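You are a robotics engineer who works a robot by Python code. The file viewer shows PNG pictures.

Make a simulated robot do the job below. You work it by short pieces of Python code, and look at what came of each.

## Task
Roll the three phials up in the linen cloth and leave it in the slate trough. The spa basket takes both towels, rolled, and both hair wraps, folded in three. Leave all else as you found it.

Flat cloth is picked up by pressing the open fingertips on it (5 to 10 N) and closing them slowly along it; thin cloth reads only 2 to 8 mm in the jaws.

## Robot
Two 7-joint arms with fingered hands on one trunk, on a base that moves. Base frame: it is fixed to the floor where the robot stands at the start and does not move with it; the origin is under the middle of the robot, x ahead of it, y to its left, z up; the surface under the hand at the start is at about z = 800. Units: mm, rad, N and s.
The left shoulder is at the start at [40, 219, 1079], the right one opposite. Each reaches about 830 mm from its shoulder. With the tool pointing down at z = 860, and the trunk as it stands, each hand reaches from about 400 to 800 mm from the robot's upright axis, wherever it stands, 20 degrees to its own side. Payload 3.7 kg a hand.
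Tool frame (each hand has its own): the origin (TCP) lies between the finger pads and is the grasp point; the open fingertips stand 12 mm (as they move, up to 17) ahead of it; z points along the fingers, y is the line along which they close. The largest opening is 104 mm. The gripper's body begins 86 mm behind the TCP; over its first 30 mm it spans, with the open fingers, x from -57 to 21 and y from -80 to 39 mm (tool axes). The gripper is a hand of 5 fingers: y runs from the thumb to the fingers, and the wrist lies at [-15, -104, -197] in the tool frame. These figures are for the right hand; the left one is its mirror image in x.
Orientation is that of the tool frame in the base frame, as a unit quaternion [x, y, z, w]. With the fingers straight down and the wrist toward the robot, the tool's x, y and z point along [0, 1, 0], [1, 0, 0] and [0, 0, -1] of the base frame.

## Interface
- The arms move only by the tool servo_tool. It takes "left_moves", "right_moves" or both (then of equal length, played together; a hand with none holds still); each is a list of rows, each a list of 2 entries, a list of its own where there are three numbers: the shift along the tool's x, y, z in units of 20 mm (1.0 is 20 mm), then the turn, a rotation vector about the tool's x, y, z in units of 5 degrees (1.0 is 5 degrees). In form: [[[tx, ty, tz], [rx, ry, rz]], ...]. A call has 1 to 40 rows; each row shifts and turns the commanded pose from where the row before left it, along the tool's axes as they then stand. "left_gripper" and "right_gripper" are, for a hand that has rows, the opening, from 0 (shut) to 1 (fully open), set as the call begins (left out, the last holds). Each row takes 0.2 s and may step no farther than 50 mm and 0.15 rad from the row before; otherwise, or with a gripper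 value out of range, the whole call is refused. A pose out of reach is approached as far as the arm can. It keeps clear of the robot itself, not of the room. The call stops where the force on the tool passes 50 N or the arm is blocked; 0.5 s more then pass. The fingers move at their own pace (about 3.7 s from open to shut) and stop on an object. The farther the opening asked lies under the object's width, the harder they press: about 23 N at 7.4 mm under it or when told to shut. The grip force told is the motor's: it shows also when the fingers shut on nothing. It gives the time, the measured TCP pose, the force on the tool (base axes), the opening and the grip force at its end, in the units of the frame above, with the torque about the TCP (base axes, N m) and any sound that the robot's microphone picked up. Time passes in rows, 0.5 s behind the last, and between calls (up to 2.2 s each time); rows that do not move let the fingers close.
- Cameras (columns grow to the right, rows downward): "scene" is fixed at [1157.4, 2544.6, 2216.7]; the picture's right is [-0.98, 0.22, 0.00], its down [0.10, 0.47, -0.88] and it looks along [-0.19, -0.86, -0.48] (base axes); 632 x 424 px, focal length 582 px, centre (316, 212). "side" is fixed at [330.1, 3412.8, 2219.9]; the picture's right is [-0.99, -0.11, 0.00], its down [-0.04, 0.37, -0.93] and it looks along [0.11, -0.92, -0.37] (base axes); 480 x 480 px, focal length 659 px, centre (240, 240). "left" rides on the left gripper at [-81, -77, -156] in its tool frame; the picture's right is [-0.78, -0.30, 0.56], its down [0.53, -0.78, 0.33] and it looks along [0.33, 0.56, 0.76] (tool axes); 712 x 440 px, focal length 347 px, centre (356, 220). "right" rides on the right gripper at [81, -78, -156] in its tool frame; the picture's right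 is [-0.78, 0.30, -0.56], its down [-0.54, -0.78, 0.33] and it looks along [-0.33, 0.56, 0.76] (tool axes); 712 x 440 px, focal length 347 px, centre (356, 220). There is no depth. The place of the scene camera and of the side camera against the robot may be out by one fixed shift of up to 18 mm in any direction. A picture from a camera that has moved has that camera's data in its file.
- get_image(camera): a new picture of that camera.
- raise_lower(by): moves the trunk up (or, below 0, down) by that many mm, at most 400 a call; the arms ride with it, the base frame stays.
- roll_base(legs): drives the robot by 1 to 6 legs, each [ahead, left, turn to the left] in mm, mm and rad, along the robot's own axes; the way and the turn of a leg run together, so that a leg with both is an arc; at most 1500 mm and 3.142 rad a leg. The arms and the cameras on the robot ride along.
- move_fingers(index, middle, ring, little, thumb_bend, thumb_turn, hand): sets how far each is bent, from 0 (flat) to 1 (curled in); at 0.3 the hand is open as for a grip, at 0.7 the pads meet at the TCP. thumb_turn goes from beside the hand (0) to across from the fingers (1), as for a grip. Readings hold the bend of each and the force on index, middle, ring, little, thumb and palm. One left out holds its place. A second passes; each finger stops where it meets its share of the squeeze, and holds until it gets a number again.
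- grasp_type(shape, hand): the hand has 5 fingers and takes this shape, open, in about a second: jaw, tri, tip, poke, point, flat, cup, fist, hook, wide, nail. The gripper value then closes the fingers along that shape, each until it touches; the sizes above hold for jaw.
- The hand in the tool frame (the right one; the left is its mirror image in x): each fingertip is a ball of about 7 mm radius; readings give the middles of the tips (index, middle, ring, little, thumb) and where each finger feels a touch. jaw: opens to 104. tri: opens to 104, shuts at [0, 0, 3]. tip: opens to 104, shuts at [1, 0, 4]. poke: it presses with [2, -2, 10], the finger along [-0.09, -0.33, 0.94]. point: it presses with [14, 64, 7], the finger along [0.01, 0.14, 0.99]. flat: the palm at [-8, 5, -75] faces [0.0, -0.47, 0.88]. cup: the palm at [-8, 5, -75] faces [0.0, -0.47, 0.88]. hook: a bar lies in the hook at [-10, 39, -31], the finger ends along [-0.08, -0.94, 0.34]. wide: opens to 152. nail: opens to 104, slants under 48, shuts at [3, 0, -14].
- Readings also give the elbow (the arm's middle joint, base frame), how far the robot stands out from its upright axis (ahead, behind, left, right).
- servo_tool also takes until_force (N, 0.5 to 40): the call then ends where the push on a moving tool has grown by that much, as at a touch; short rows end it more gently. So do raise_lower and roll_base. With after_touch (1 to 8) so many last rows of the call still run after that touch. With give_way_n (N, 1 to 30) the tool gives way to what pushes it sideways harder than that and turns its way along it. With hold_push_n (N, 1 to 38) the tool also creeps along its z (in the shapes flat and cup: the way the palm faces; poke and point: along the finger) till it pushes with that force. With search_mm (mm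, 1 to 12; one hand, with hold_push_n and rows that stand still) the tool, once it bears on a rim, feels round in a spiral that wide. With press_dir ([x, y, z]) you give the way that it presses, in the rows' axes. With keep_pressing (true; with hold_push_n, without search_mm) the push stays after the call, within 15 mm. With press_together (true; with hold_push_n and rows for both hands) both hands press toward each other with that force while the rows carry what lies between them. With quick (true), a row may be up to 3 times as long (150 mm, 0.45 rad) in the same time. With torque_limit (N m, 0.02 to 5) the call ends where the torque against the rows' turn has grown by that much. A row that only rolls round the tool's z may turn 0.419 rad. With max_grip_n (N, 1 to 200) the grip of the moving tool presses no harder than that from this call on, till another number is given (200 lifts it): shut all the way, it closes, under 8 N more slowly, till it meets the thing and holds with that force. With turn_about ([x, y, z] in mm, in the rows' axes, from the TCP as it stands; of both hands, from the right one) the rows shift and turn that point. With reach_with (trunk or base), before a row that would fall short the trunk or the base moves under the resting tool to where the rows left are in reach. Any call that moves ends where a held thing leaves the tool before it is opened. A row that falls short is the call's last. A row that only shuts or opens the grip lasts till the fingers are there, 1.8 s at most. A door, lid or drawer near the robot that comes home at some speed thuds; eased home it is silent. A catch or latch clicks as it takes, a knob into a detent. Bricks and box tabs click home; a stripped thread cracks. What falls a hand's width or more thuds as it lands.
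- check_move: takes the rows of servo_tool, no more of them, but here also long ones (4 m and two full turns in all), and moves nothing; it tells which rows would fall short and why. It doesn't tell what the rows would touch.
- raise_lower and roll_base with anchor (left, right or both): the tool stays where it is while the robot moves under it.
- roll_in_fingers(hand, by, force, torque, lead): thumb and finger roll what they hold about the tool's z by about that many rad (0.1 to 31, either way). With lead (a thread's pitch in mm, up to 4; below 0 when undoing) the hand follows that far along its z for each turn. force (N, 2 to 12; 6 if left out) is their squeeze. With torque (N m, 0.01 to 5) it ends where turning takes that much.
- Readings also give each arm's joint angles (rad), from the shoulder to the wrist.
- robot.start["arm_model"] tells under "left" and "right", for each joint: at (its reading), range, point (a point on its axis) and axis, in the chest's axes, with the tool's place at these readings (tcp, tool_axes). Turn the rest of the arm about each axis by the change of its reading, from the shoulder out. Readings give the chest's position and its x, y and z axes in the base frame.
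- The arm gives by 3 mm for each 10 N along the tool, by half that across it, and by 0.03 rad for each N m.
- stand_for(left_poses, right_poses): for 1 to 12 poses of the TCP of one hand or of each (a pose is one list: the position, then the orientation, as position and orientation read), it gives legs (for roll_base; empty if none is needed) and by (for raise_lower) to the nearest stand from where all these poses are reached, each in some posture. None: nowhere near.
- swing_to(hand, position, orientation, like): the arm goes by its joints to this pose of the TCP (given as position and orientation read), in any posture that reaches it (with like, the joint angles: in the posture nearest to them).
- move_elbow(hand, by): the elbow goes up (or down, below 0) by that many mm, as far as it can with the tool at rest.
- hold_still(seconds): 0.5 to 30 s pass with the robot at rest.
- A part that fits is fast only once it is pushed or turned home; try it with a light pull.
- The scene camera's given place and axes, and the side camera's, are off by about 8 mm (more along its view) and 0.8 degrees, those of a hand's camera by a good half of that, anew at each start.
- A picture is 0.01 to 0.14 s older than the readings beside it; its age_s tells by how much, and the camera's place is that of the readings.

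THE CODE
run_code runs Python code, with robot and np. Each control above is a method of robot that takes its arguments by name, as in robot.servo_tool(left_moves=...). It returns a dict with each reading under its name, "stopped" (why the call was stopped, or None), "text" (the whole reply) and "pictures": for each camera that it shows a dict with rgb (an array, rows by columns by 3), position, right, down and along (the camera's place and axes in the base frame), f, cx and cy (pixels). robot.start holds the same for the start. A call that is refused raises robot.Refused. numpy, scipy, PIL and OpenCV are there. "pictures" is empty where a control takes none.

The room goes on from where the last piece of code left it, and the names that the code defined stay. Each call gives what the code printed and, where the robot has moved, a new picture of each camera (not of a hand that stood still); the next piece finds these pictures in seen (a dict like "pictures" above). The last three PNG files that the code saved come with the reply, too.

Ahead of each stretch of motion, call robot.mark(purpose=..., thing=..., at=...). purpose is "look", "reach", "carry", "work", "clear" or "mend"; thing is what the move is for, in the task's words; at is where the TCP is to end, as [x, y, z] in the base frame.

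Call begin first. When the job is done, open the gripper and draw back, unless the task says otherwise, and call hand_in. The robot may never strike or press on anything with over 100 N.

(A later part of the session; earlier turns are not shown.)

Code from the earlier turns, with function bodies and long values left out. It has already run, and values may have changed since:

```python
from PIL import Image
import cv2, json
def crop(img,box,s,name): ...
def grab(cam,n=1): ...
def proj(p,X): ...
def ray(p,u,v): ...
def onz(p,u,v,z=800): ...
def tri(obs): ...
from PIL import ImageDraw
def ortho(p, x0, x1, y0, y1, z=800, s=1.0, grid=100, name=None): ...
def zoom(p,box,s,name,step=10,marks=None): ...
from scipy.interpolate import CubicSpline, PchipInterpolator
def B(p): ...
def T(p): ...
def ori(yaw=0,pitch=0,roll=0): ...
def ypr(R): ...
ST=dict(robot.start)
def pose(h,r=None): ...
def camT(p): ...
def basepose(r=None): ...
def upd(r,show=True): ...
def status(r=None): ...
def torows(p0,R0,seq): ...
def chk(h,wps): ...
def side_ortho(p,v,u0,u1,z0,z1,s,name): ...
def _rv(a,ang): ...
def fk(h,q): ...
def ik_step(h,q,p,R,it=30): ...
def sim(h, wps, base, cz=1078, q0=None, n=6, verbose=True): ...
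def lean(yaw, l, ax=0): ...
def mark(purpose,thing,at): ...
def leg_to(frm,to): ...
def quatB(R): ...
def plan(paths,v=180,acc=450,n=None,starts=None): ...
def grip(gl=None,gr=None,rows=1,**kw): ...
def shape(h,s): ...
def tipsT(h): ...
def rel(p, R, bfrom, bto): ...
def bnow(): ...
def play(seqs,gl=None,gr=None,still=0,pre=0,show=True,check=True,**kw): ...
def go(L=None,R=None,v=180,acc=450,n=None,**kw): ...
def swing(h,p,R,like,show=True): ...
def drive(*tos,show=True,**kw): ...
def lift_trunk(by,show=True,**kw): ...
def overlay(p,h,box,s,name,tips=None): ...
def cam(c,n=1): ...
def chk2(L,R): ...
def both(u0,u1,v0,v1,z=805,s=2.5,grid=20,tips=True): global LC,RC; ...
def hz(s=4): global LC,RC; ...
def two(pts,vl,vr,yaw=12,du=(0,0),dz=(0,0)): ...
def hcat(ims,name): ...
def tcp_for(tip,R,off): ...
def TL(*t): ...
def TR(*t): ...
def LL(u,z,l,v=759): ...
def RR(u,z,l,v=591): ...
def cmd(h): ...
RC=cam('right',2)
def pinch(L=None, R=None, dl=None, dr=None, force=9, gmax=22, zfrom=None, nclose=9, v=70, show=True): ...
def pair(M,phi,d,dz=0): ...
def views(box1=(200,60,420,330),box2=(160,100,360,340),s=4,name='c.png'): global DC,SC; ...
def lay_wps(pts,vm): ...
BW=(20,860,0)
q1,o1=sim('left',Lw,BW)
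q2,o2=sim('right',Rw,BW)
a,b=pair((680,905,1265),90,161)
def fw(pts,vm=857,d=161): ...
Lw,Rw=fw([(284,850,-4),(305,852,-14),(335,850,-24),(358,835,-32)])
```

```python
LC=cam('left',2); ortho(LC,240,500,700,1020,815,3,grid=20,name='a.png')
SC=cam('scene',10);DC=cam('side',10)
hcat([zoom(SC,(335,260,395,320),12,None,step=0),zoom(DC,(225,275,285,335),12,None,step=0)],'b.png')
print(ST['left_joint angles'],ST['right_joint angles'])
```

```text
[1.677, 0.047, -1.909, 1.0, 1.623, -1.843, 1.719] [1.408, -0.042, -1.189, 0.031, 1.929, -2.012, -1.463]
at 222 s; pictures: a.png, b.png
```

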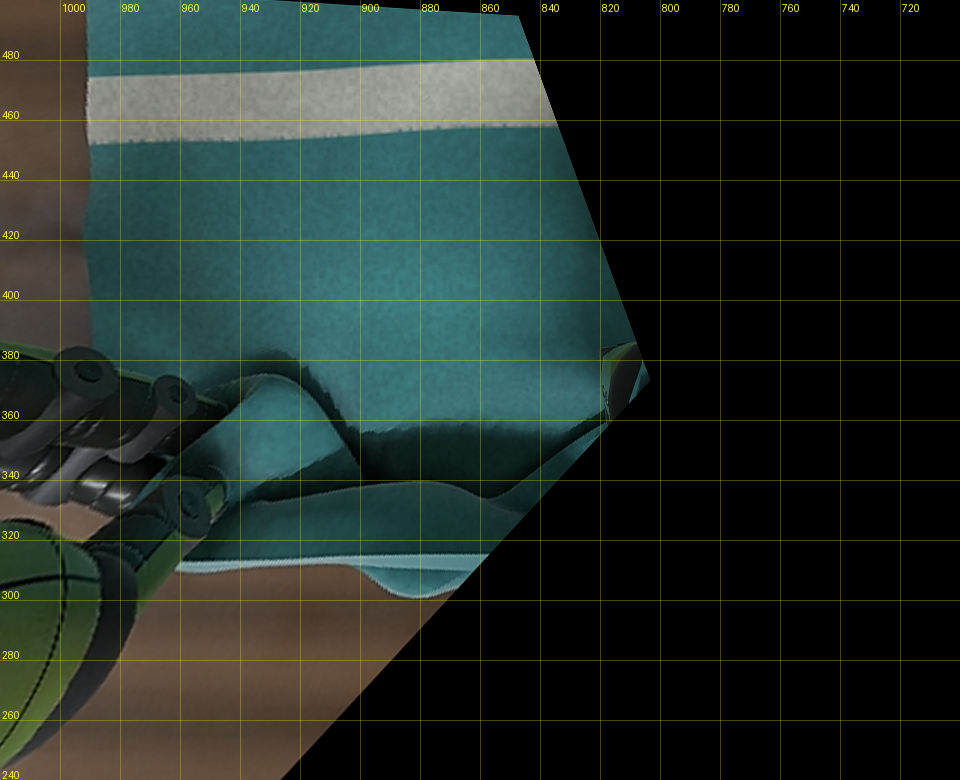

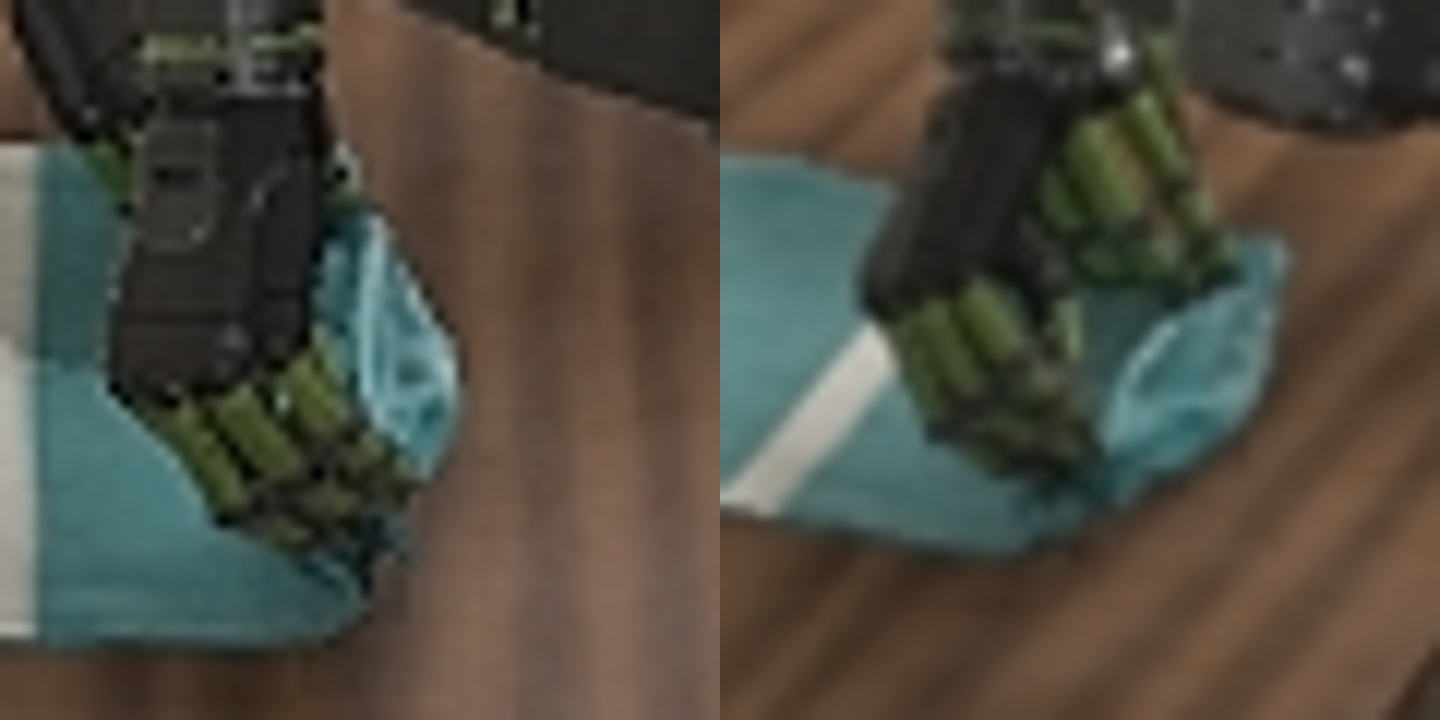

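```python
mark('mend','teal towel',[176,942,822])
Lw,Rw=fw([(335,848,-23),(300,846,-12),(270,826,0)],d=163)
print(chk2(Lw,Rw))
go(L=Lw,R=Rw,v=90,acc=250)
drive((-246,858,0))
SC=cam('scene',4); ortho(SC,100,750,660,1060,806,1.6,grid=50,name='a.png')
```

```text
every row is in reach
t=224.5 stopped: None | base u,v,deg -148 860 0.4 chest z 1074
  L [272.9 942.2 826.5] ypr [55.8  0.2 -0.4] F [ 0.3 -0.6 -0.1] w 0.0 gf 21.4 ff [0.0, 0.0, 0.0, 0.1, 0.0, 0.0] elb [ 195. 1134. 1142.]
  R [268.8 771.2 825.6] ypr [106.2  -0.3   0.5] F [ 0.1 -0.3  1.7] w 0.0 gf 22.1 ff [0.0, 0.0, 0.1, 0.0, 0.0, 0.0] elb [128. 456. 967.]
   > left joints allow a turn about the tool's z of: [1.92, -1.047]
   > right joints allow a turn about the tool's z of: [2.094, -2.443]
t=226.3 stopped: None | base u,v,deg -250 857 0.1 chest z 1074
  L [175.2 937.1 826.8] ypr [55.3  0.2 -0.4] F [ 0.2 -0.5  0. ] w 0.0 gf 21.7 ff [0.0, 0.0, 0.1, 0.0, 0.0, 0.1] elb [  99. 1130. 1142.]
  R [169.7 765.2 825.2] ypr [105.7  -0.3   0.5] F [ 0.3 -0.   0.1] w 0.0 gf 21.6 ff [0.0, 0.0, 0.0, 0.0, 0.0, 0.1] elb [ 25. 452. 967.]
at 226 s; pictures: scene, right, left, side, a.png
```

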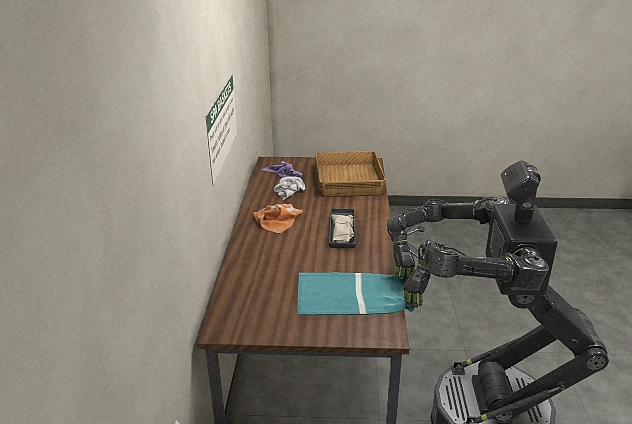

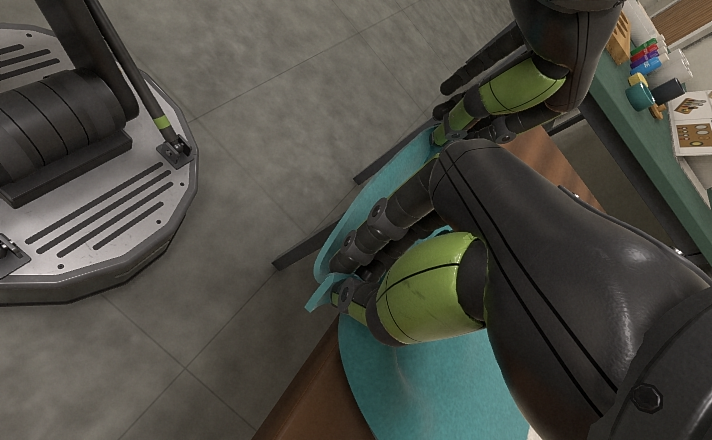

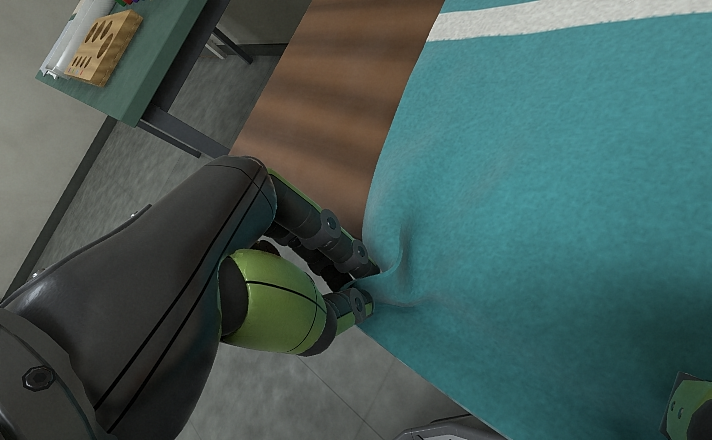

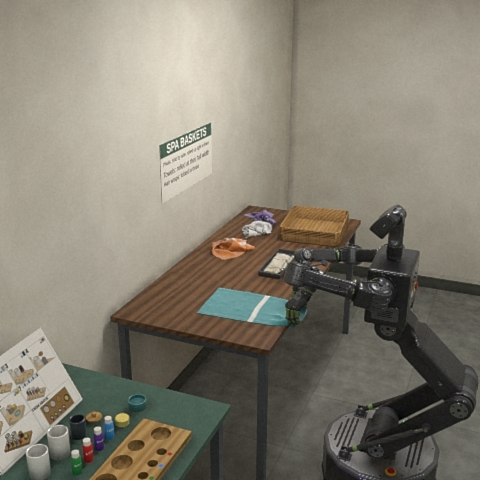

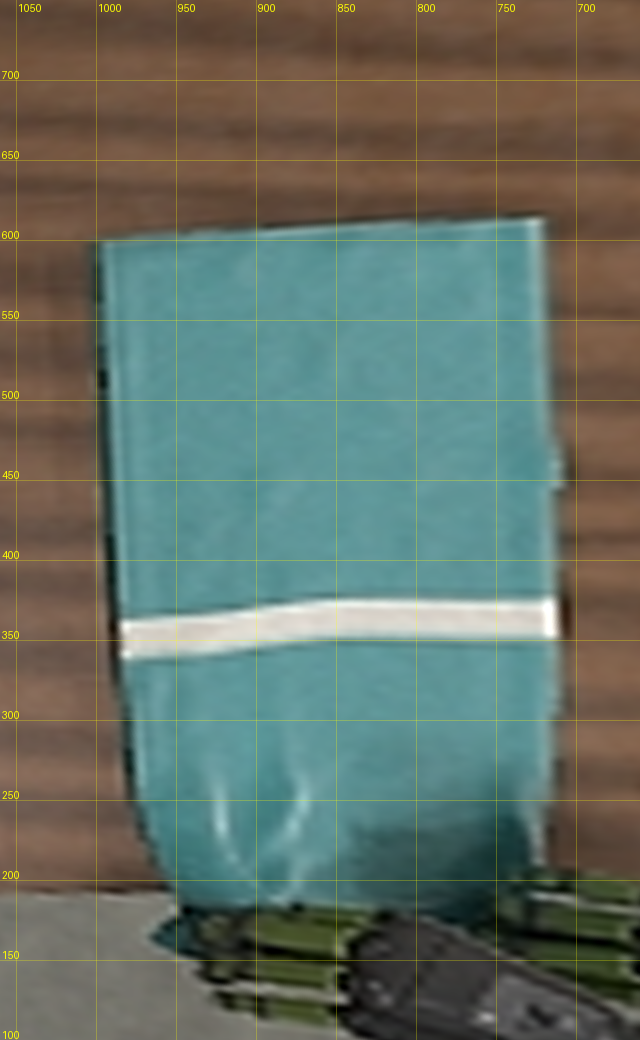

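```python
pl,Rl=cmd('left');pr,Rr=cmd('right')
mark('clear','teal towel',[110,950,815])
go(L=[(pl+[3,10,-6],Rl),(pl+[8,32,-7],Rl)],R=[(pr+[0,-10,-6],Rr),(pr+[-3,-32,-7],Rr)],v=28,n=7,gl=0.39,gr=0.39,show=False)
RLe=ori(0,70,-20);RRe=ori(0,70,20)
mark('reach','teal towel',[125,950,805])
Lw=[(pl+[0,36,25],Rl),([130,975,860],ori(20,30,-10)),([115,952,815],RLe)]; Rw=[(pr+[-10,-36,25],Rr),([130,735,860],ori(50,25,10)),([115,755,815],RRe)]
print(chk2(Lw,Rw))
go(L=Lw,R=Rw,v=210)
SC=cam('scene',4); ortho(SC,100,750,660,1060,806,1.6,grid=50,name='c.png')
both(100,400,680,1030,804,3)
```

```text
left hand would fall short: row 2, 3 (row 2: joint 4 at its end (1 is at the shoulder); short by 9.0 mm and 0.14 rad; another posture of the arm reaches the last pose; with reach_with the robot looks for a place from which the rows are in reach)
left hand would fall short: row 9, 10, 11, 12, 13, 15, 16, 17, 18 (row 9: joint 4 at its end (1 is at the shoulder); short by 3.0 mm and 0.087 rad; another posture of the arm reaches the last pose; with reach_with the robot looks for a place from which the rows are in reach)
left fingertips at the last pose, as now bent (base frame): [[368.0, 880.0, 839.0], [378.0, 894.0, 837.0], [384.0, 910.0, 837.0], [385.0, 929.0, 841.0], [353.0, 891.0, 786.0]]
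right fingertips at the last pose, as now bent (base frame): [[321.0, 703.0, 840.0], [322.0, 686.0, 838.0], [319.0, 669.0, 838.0], [310.0, 652.0, 842.0], [301.0, 701.0, 787.0]]
Traceback (most recent call last):
  File "code61", line 9, in <module>
    go(L=Lw,R=Rw,v=210)
    ~~^^^^^^^^^^^^^^^^^
  File "code15", line 35, in go
    return play(plan(paths,v,acc,n,starts={h:cmd(h) for h in paths}),**kw)
  File "code15", line 19, in play
    if 'fall short' in t: print(t); raise RuntimeError('would fall short')
                                    ^^^^^^^^^^^^^^^^^^^^^^^^^^^^^^^^^^^^^^
RuntimeError: would fall short
at 229 s; pictures: scene, right, left, side
```

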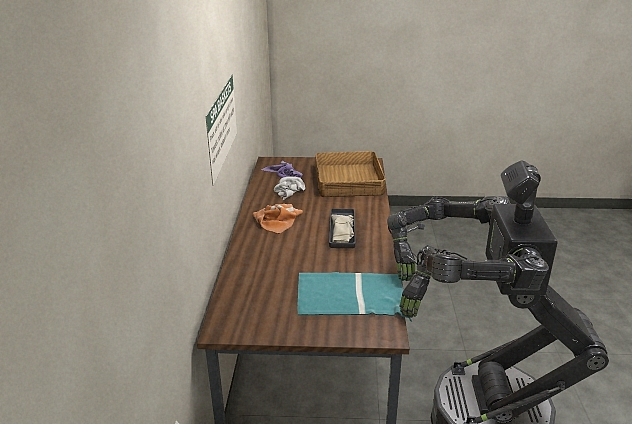

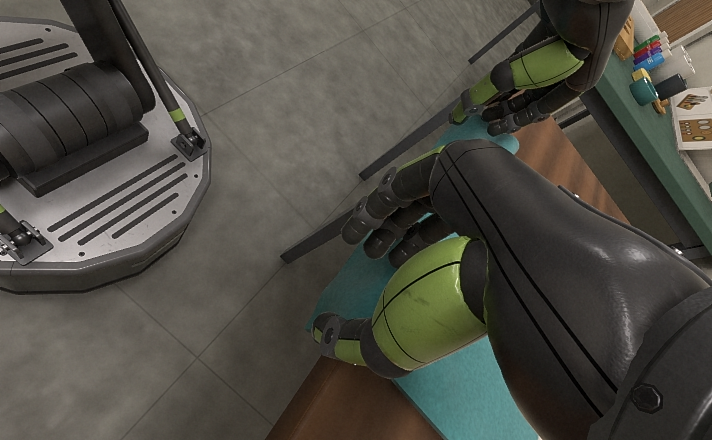

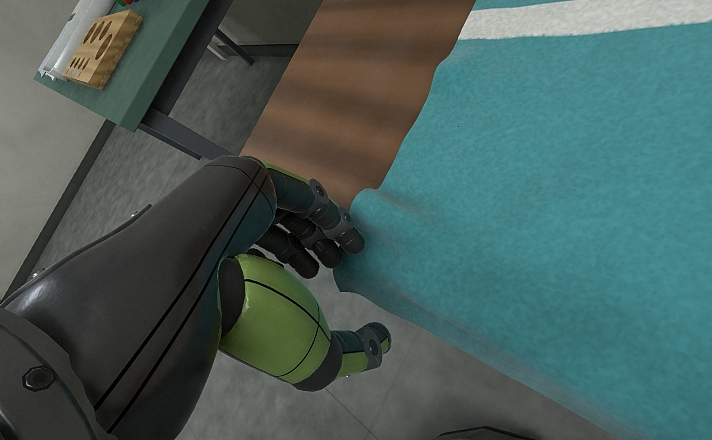

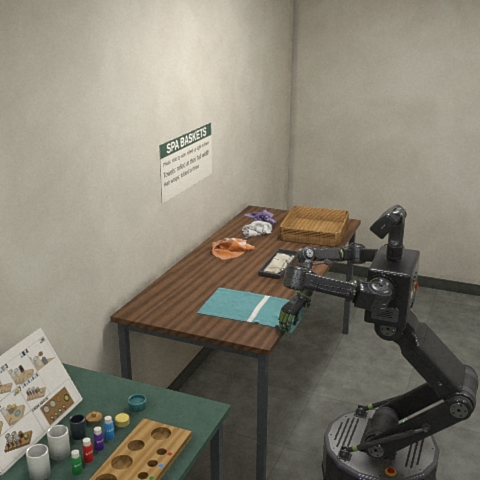

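```python
def trypath(L=None,R=None,v=200,acc=450):
    paths={k:x for k,x in(('left',L),('right',R)) if x is not None}
    sq=plan(paths,v,acc,None,starts={h:cmd(h) for h in paths})
    t=robot.check_move(**{h+'_moves':torows(*cmd(h),sq[h]) for h in sq})['text']
    return 'N=%d '%len(next(iter(sq.values())))+'\n'.join(l for l in t.split('\n') if 'fingertips' not in l)
pl,Rl=cmd('left');pr,Rr=cmd('right'); print(pl,pr,ST['left_joint angles'],ST['right_joint angles'])
Lw=[(pl+[0,4,25],Rl),([185,960,865],ori(15,30,-10)),([140,952,850],ori(2,58,-18)),([128,952,812],RLe)]; Rw=[(pr+[0,-4,25],Rr),([185,740,865],ori(50,25,10)),([140,752,850],ori(10,55,18)),([128,755,812],RRe)]
print(trypath(Lw,Rw))
sim('left',Lw+[([175,952,803],RLe),([215,952,850],ori(0,30,-20)),([290,952,840],ori(0,-45,-20))],bnow())
```

```text
[182.7 968.8 820. ] [166.1 733.3 818.4] [1.813, 0.323, -2.026, 1.981, 1.295, -1.689, 2.618] [1.066, 0.763, -1.065, 1.759, 1.77, -1.403, -0.967]
N=20 every row is in reach
  err 0 0.00 q [ 1.9   0.32 -2.06  1.97  1.37 -1.64  2.58] margin 0.36 j6 elbow [  82. 1157. 1171.] wrist [ 112.  895. 1042.]
  err 0 0.00 q [ 1.75  0.46 -2.2   2.42  0.28 -1.8   2.39] margin 0.09 j4 elbow [  77. 1202. 1120.] wrist [ -8. 959. 979.]
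  err 0 0.00 q [ 0.95  0.84 -2.01  2.38 -1.07 -1.57  1.97] margin 0.14 j4 elbow [ -31. 1298.  942.] wrist [ -73. 1020.  858.]
  err 0 0.00 q [ 0.58  0.86 -1.76  2.12 -1.52 -1.39  2.13] margin 0.40 j4 elbow [ -93. 1303.  892.] wrist [ -77. 1034.  776.]
  err 0 0.00 q [ 0.53  0.83 -1.58  2.   -1.5  -1.24  2.2 ] margin 0.51 j4 elbow [ -95. 1295.  882.] wrist [ -30. 1034.  767.]
  err 0 0.00 q [ 0.88  0.92 -1.33  2.33 -0.09 -1.1   1.65] margin 0.18 j4 elbow [ -48. 1315.  952.] wrist [  34. 1034.  954.]
  err 0 0.00 q [ 1.42  0.39 -1.38  0.98  1.67 -1.54  0.81] margin 0.47 j6 elbow [  87. 1176. 1037.] wrist [ 344. 1034. 1041.]
at 229 s; pictures: scene, side
```

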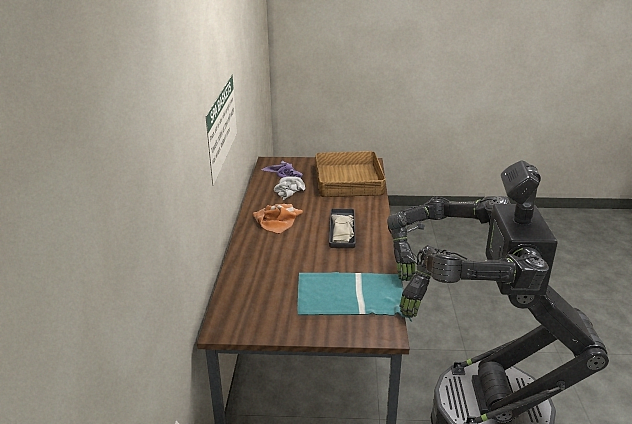

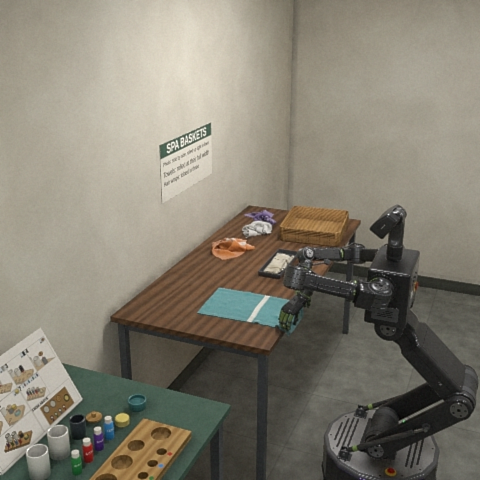

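```python
mark('reach','teal towel',[128,952,812])
go(L=Lw,R=Rw,v=200)
SC=cam('scene',4); ortho(SC,100,750,660,1060,806,1.6,grid=50,name='c.png')
both(100,400,680,1030,804,3)
```

```text
t=233.7 stopped: None | base u,v,deg -250 857 0.1 chest z 1074
  L [128.5 952.5 811. ] ypr [ -0.5  70.2 -19.9] F [ 0.2 -0.3  0.3] w 41.2 gf 0.0 ff [0.0, 0.0, 0.1, 0.1, 0.0, 0.0] elb [  36. 1240.  951.]
  R [129.1 755.  812.6] ypr [ 1.3 69.6 18.6] F [ 0.3 -0.1  0.6] w 40.6 gf 0.0 ff [0.0, 0.0, 0.0, 0.1, 0.0, 0.0] elb [-366.  633.  799.]
   > left joints allow a turn about the tool's z of: [4.538, -2.967]
   > right joints allow a turn about the tool's z of: [0.175, -1.396]
at 234 s; pictures: scene, right, left, side, c.png, a.png, b.png
```

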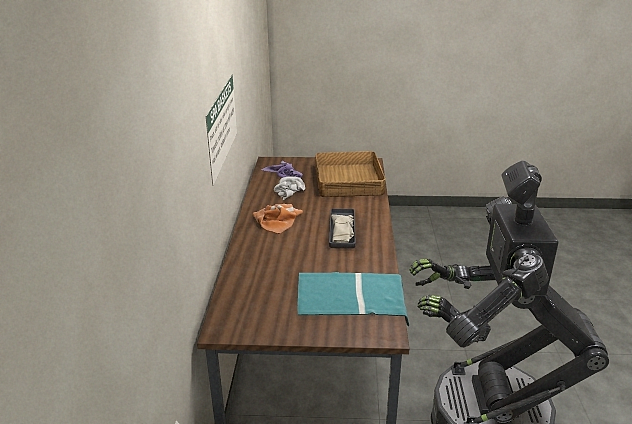

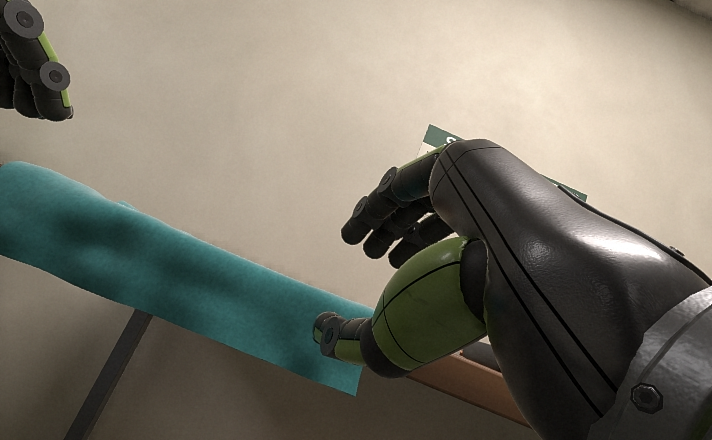

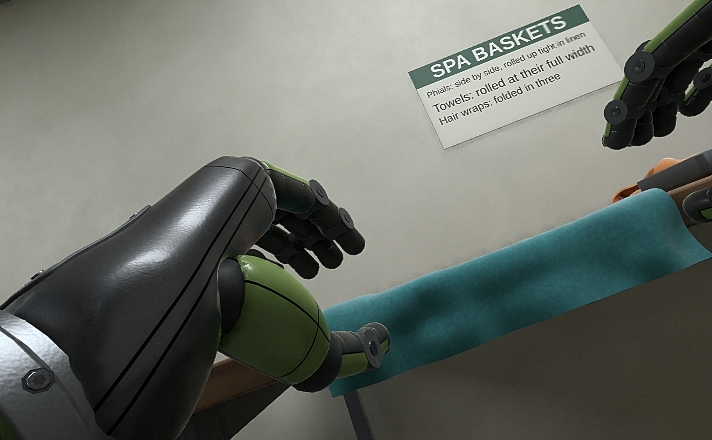

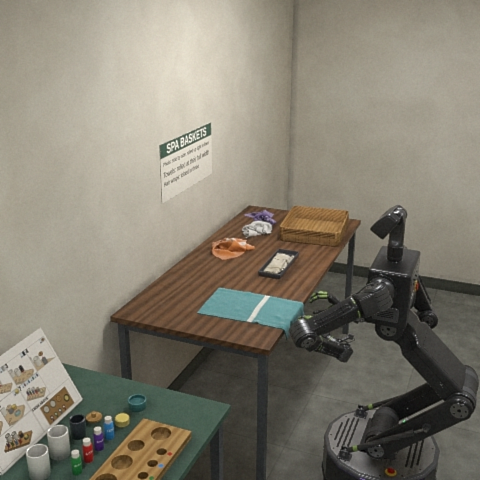

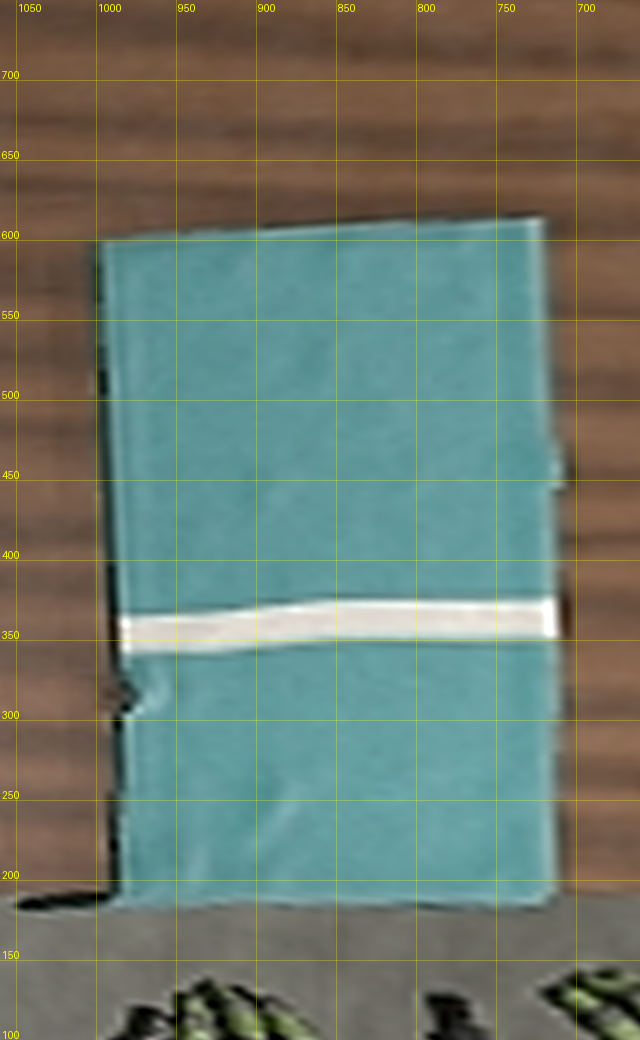

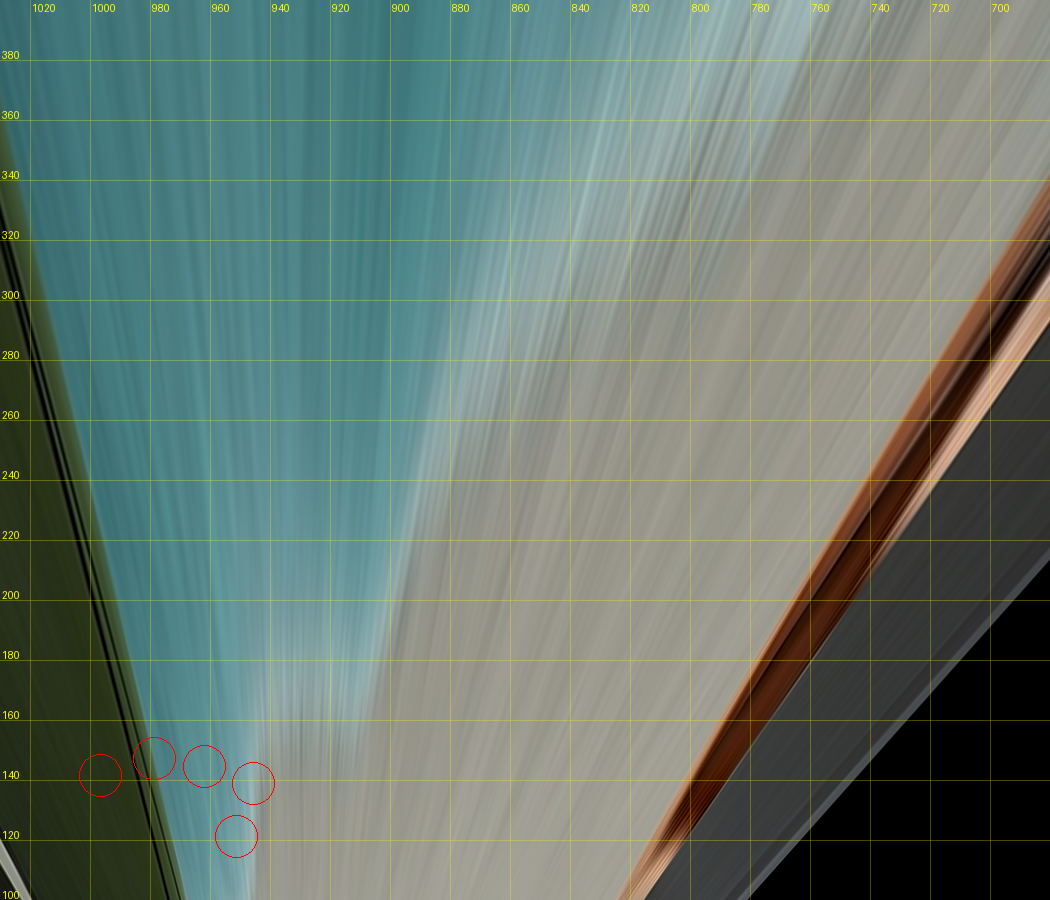

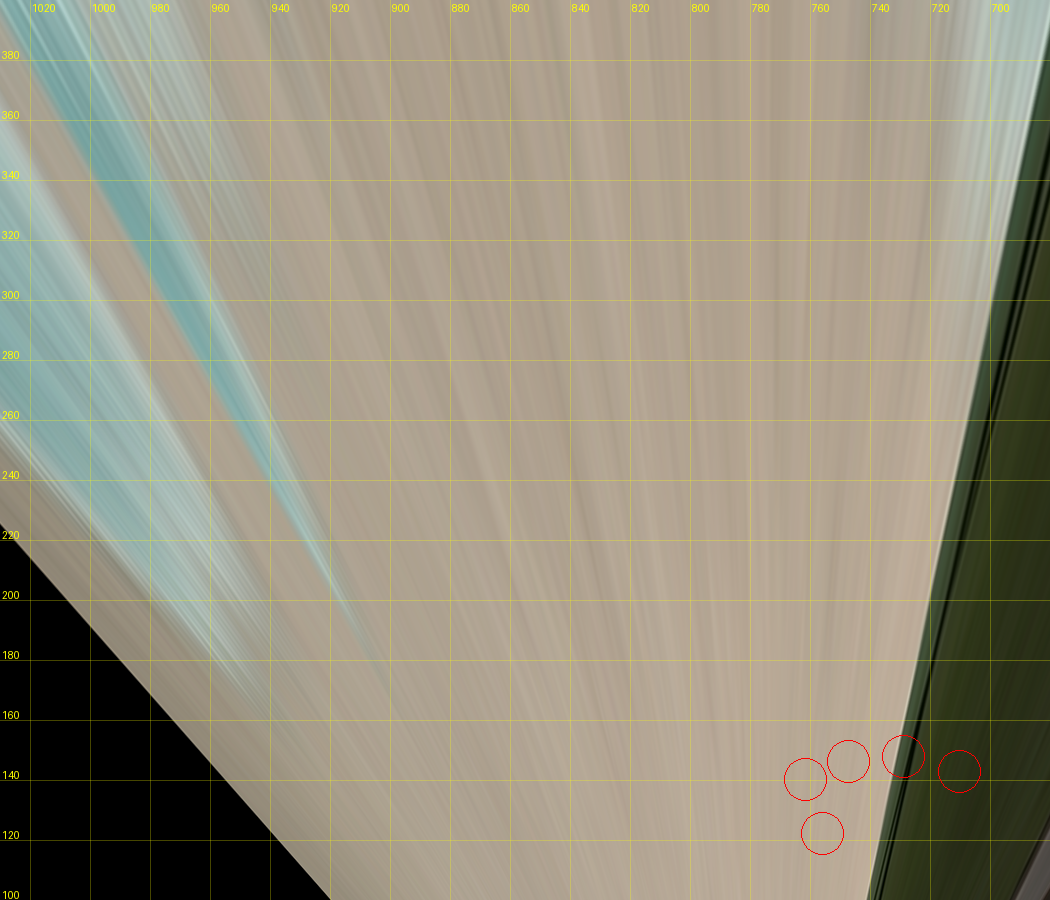

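```python
def front(p,u,v0,v1,z0,z1,s,h=None):
    W=int((v1-v0)*s);H=int((z1-z0)*s)
    vv=v1-(np.arange(W)+.5)/s; zz=z1-(np.arange(H)+.5)/s
    X=np.stack(np.broadcast_arrays(u,vv[None,:],zz[:,None]),-1).astype(float)
    uv=proj(p,X).astype(np.float32)
    im=Image.fromarray(cv2.remap(p['rgb'],uv[...,0]-.5,uv[...,1]-.5,cv2.INTER_CUBIC)); d=ImageDraw.Draw(im,'RGBA')
    for v in np.arange(np.ceil(v0/20)*20,v1,20): d.line([((v1-v)*s,0),((v1-v)*s,H)],fill=(255,255,0,60)); d.text(((v1-v)*s+2,2),str(int(v)),fill=(255,255,0,255))
    for z in np.arange(np.ceil(z0/20)*20,z1,20): d.line([(0,(z1-z)*s),(W,(z1-z)*s)],fill=(255,255,0,60)); d.text((2,(z1-z)*s+2),str(int(z)),fill=(255,255,0,255))
    return im
def vcat(ims,name):
    W=max(i.width for i in ims);H=sum(i.height for i in ims); o=Image.new('RGB',(W,H)); y=0
    for i in ims: o.paste(i,(0,y)); y+=i.height
    o.save(name)
def bright(p,g=0.6):
    q=dict(p); q['rgb']=(255*(p['rgb']/255.)**g).astype(np.uint8); return q
vcat([front(bright(LC),186,660,1060,700,840,3.4),front(bright(RC),186,660,1060,700,840,3.4)],'a.png')
zoom(bright(cam('scene',6)),(380,260,450,370),9,'b.png',step=0)
print(ST['left_joint angles'],ST['right_joint angles'])
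```

```text
[1.159, 0.583, -2.498, 2.133, -1.253, -1.937, 2.213] [-0.583, 0.028, -0.145, 2.15, -0.52, 0.346, 0.606]
at 234 s; pictures: a.png, b.png
```

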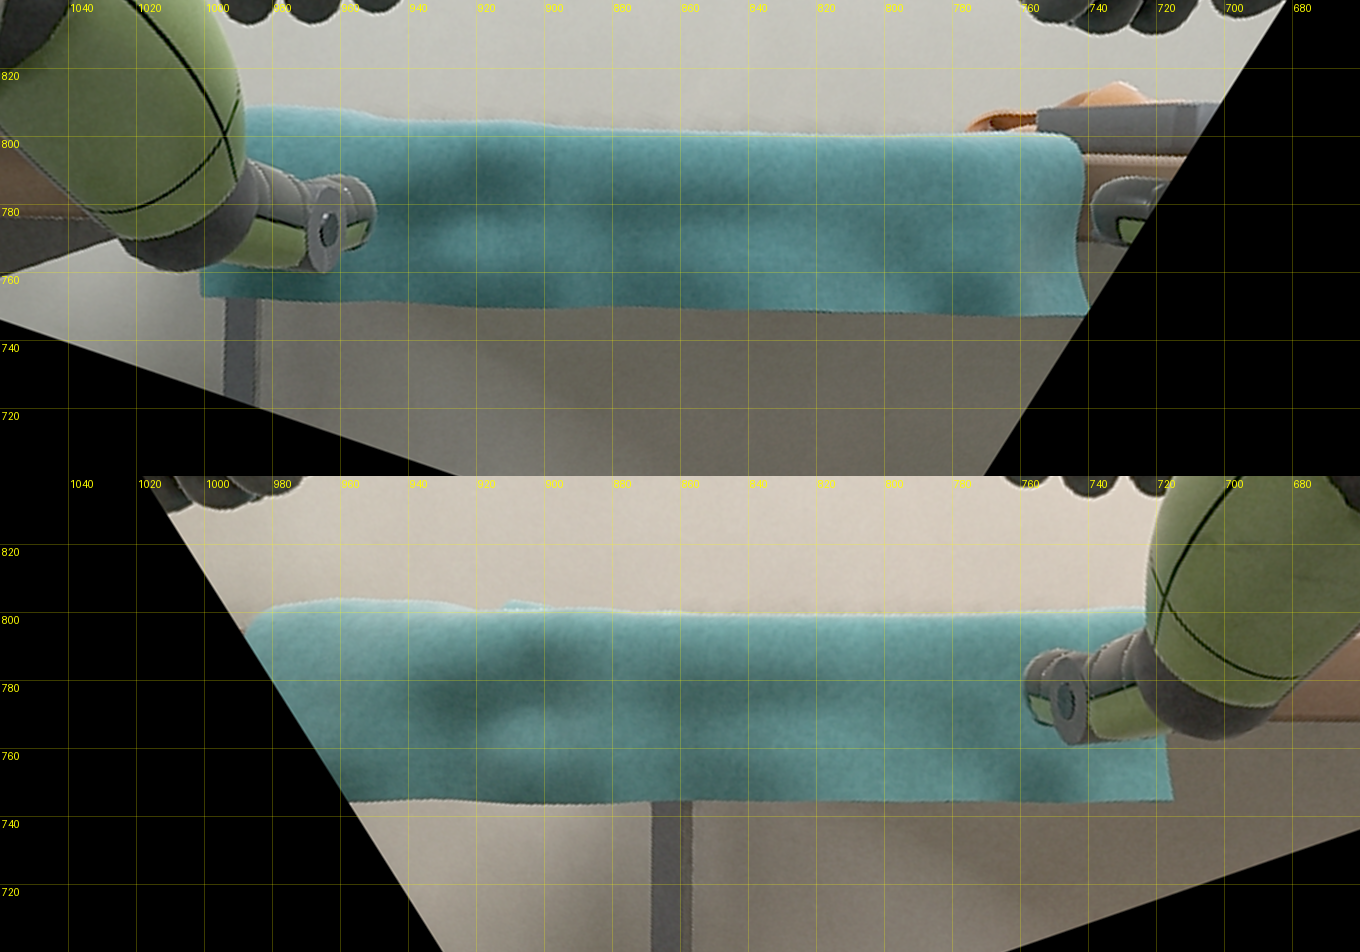

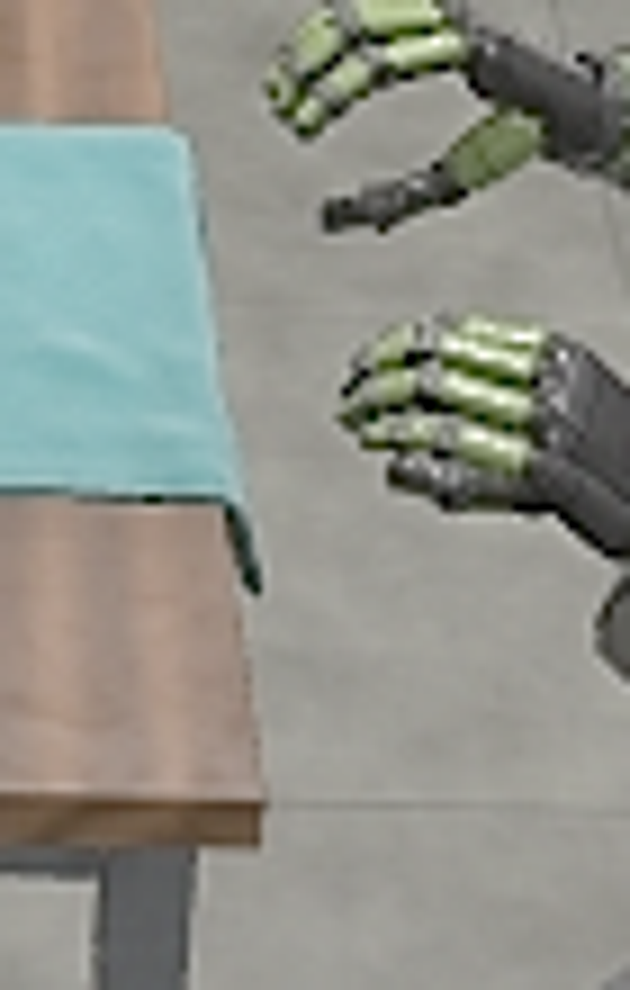

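```python
OFF={'left':np.array([1.,0,0]),'right':np.array([-2.,0,-4])}
def thumb_tcp(h,u,v,z,R,w): return np.array([u,v,z],float)+OFF[h]-R@np.array([0,-(w/2+7.5),3])
VL,VR=953,756
mark('reach','teal towel',thumb_tcp('left',190,VL,741,RLe,80))
pts=[(135,757,52),(165,738,68),(189,740,80)]
Lw=[(thumb_tcp('left',u,VL,z,RLe,w),RLe) for u,z,w in pts]; Rw=[(thumb_tcp('right',u,VR,z,RRe,w),RRe) for u,z,w in pts]
print(trypath(Lw,Rw,v=45))
go(L=Lw,R=Rw,v=45,acc=200,gl=0.77,gr=0.77)
print(tipsT('left'),tipsT('right'))
hz(3)
```

```text
N=11 every row is in reach
t=237.2 stopped: None | base u,v,deg -250 857 0.1 chest z 1074
  L [204.2 953.5 786.7] ypr [  0.1  70.5 -20.4] F [-0.1 -0.2  0.1] w 77.9 gf 0.1 ff [0.0, 0.0, 0.1, 0.0, 0.0, 0.1] elb [   1. 1268.  928.]
  R [199.3 754.3 780.8] ypr [ 1.1 69.6 18.8] F [ 0.3 -0.   0.3] w 80.9 gf 0.1 ff [0.1, 0.0, 0.0, 0.0, 0.1, 0.0] elb [-297.  636.  769.]
   > left joints allow a turn about the tool's z of: [2.094, -2.967]
   > right joints allow a turn about the tool's z of: [0.175, -4.712]
[[222.  946.3 830.1]
 [227.2 962.7 827.6]
 [229.1 979.2 829.7]
 [220.9 998.7 831.9]
 [190.1 952.8 740.1]] [[217.7 760.8 824.5]
 [223.2 746.  822.1]
 [225.4 728.8 823.1]
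 [217.3 710.5 824.5]
 [184.6 754.7 734.6]]
at 237 s; pictures: scene, right, left, side, a.png, b.png
```

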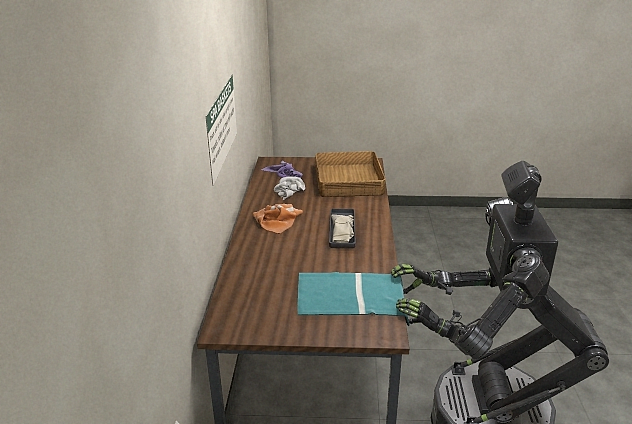

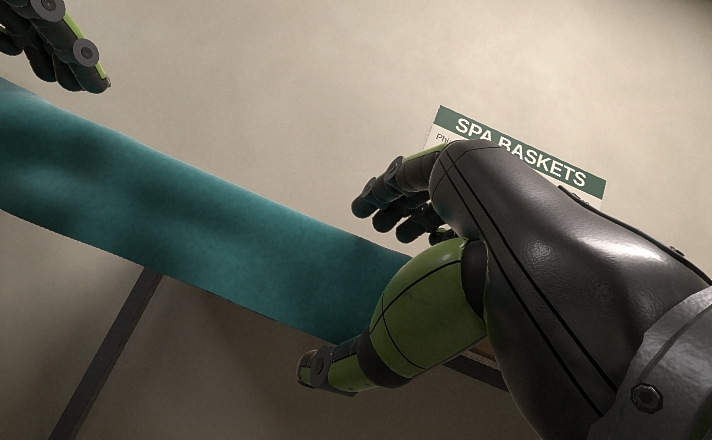

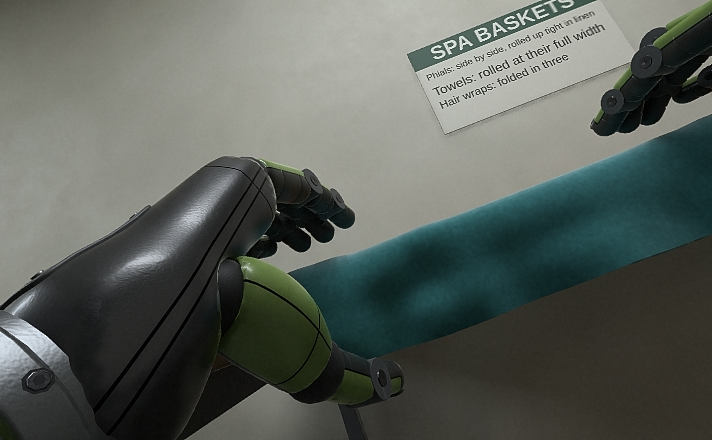

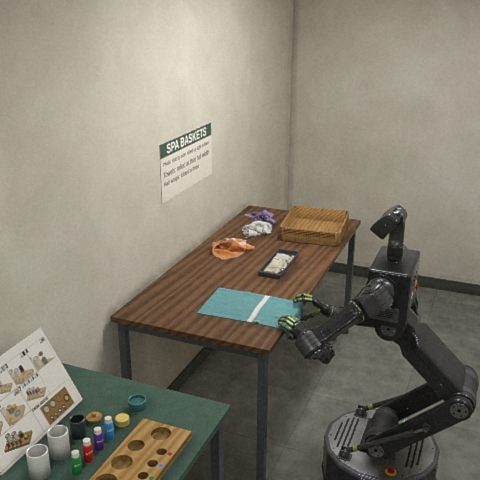

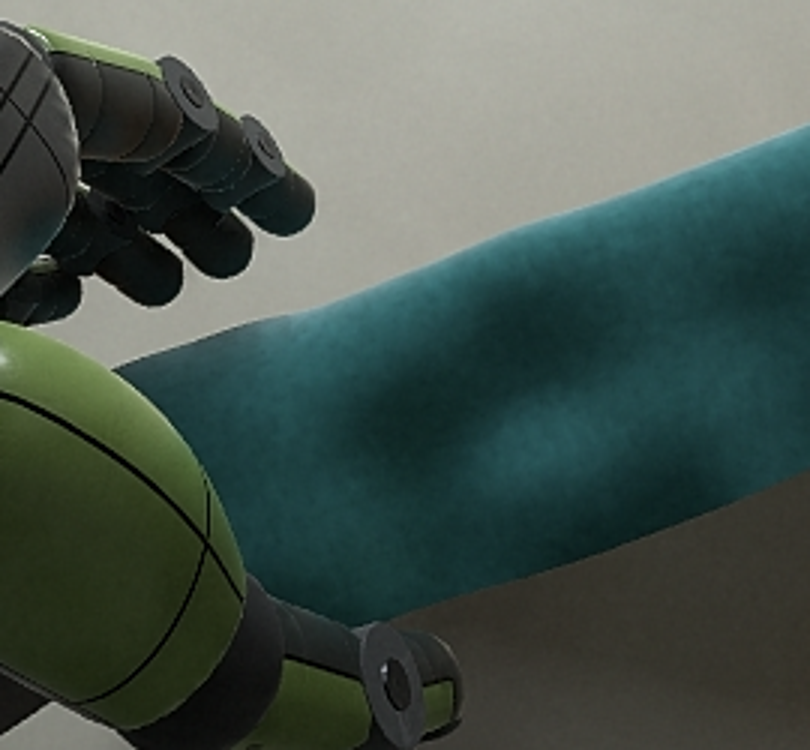

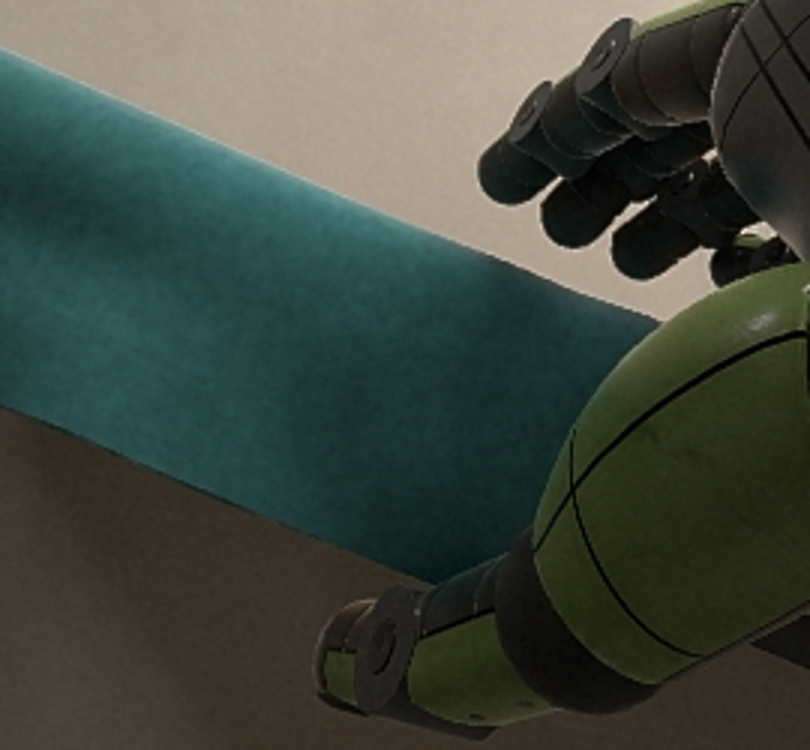

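```python
def arc_close(w0,path,VL,VR,RL_,RR_,tarc=2.0,nrows=15):
    P_=np.array(path,float); s=np.r_[0,np.cumsum(np.linalg.norm(np.diff(P_,axis=0),axis=1))]; f=PchipInterpolator(s/s[-1],P_)
    sl=[];sr=[]
    for k in range(1,nrows+1):
        t=0.2*k; x=min(1,t/tarc); x=x*x*(3-2*x)*0.5+0.5*x; u,z=f(x); w=max(0,w0-28*(t+0.1))
        sl.append((thumb_tcp('left',u,VL,z,RL_,w),RL_)); sr.append((thumb_tcp('right',u,VR,z,RR_,w),RR_))
    return {'left':sl,'right':sr}
sq=arc_close(80,[(189,740),(180,751),(170,762),(161,778),(157,794)],VL,VR,RLe,RRe)
mark('reach','teal towel',sq['left'][-1][0])
play(sq,gl=0,gr=0,still=2,max_grip_n=20)
print(tipsT('left'),tipsT('right'))
hz(3); zoom(bright(cam('scene',6)),(380,250,450,330),9,'c.png',step=0)
```

```text
t=241.1 stopped: None | base u,v,deg -250 857 0.1 chest z 1075
  L [157.7 953.8 801.8] ypr [ -0.3  70.4 -20.1] F [ 0.3 -0.2  0.1] w 0.0 gf 20.1 ff [0.1, 0.0, 0.0, 0.1, 0.0, 0.0] elb [ -24. 1285.  920.]
  R [155.7 755.5 798.7] ypr [ 1.1 69.6 18.8] F [ 0.5 -0.1  0.5] w 0.0 gf 19.7 ff [0.0, 0.0, 0.1, 0.1, 0.0, 0.0] elb [-340.  633.  786.]
   > left joints allow a turn about the tool's z of: [2.094, -2.967]
   > right joints allow a turn about the tool's z of: [0.175, -1.571]
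[[158.9 944.9 803.4]
 [165.  962.8 799. ]
 [166.6 979.1 798.1]
 [161.4 998.3 801.8]
 [157.2 951.6 791.5]] [[159.5 762.8 801.1]
 [163.9 746.3 799.7]
 [165.1 729.7 794.1]
 [159.4 710.2 800.2]
 [156.  757.6 789.5]]
at 241 s; pictures: scene, right, left, side, a.png, b.png, c.png
```

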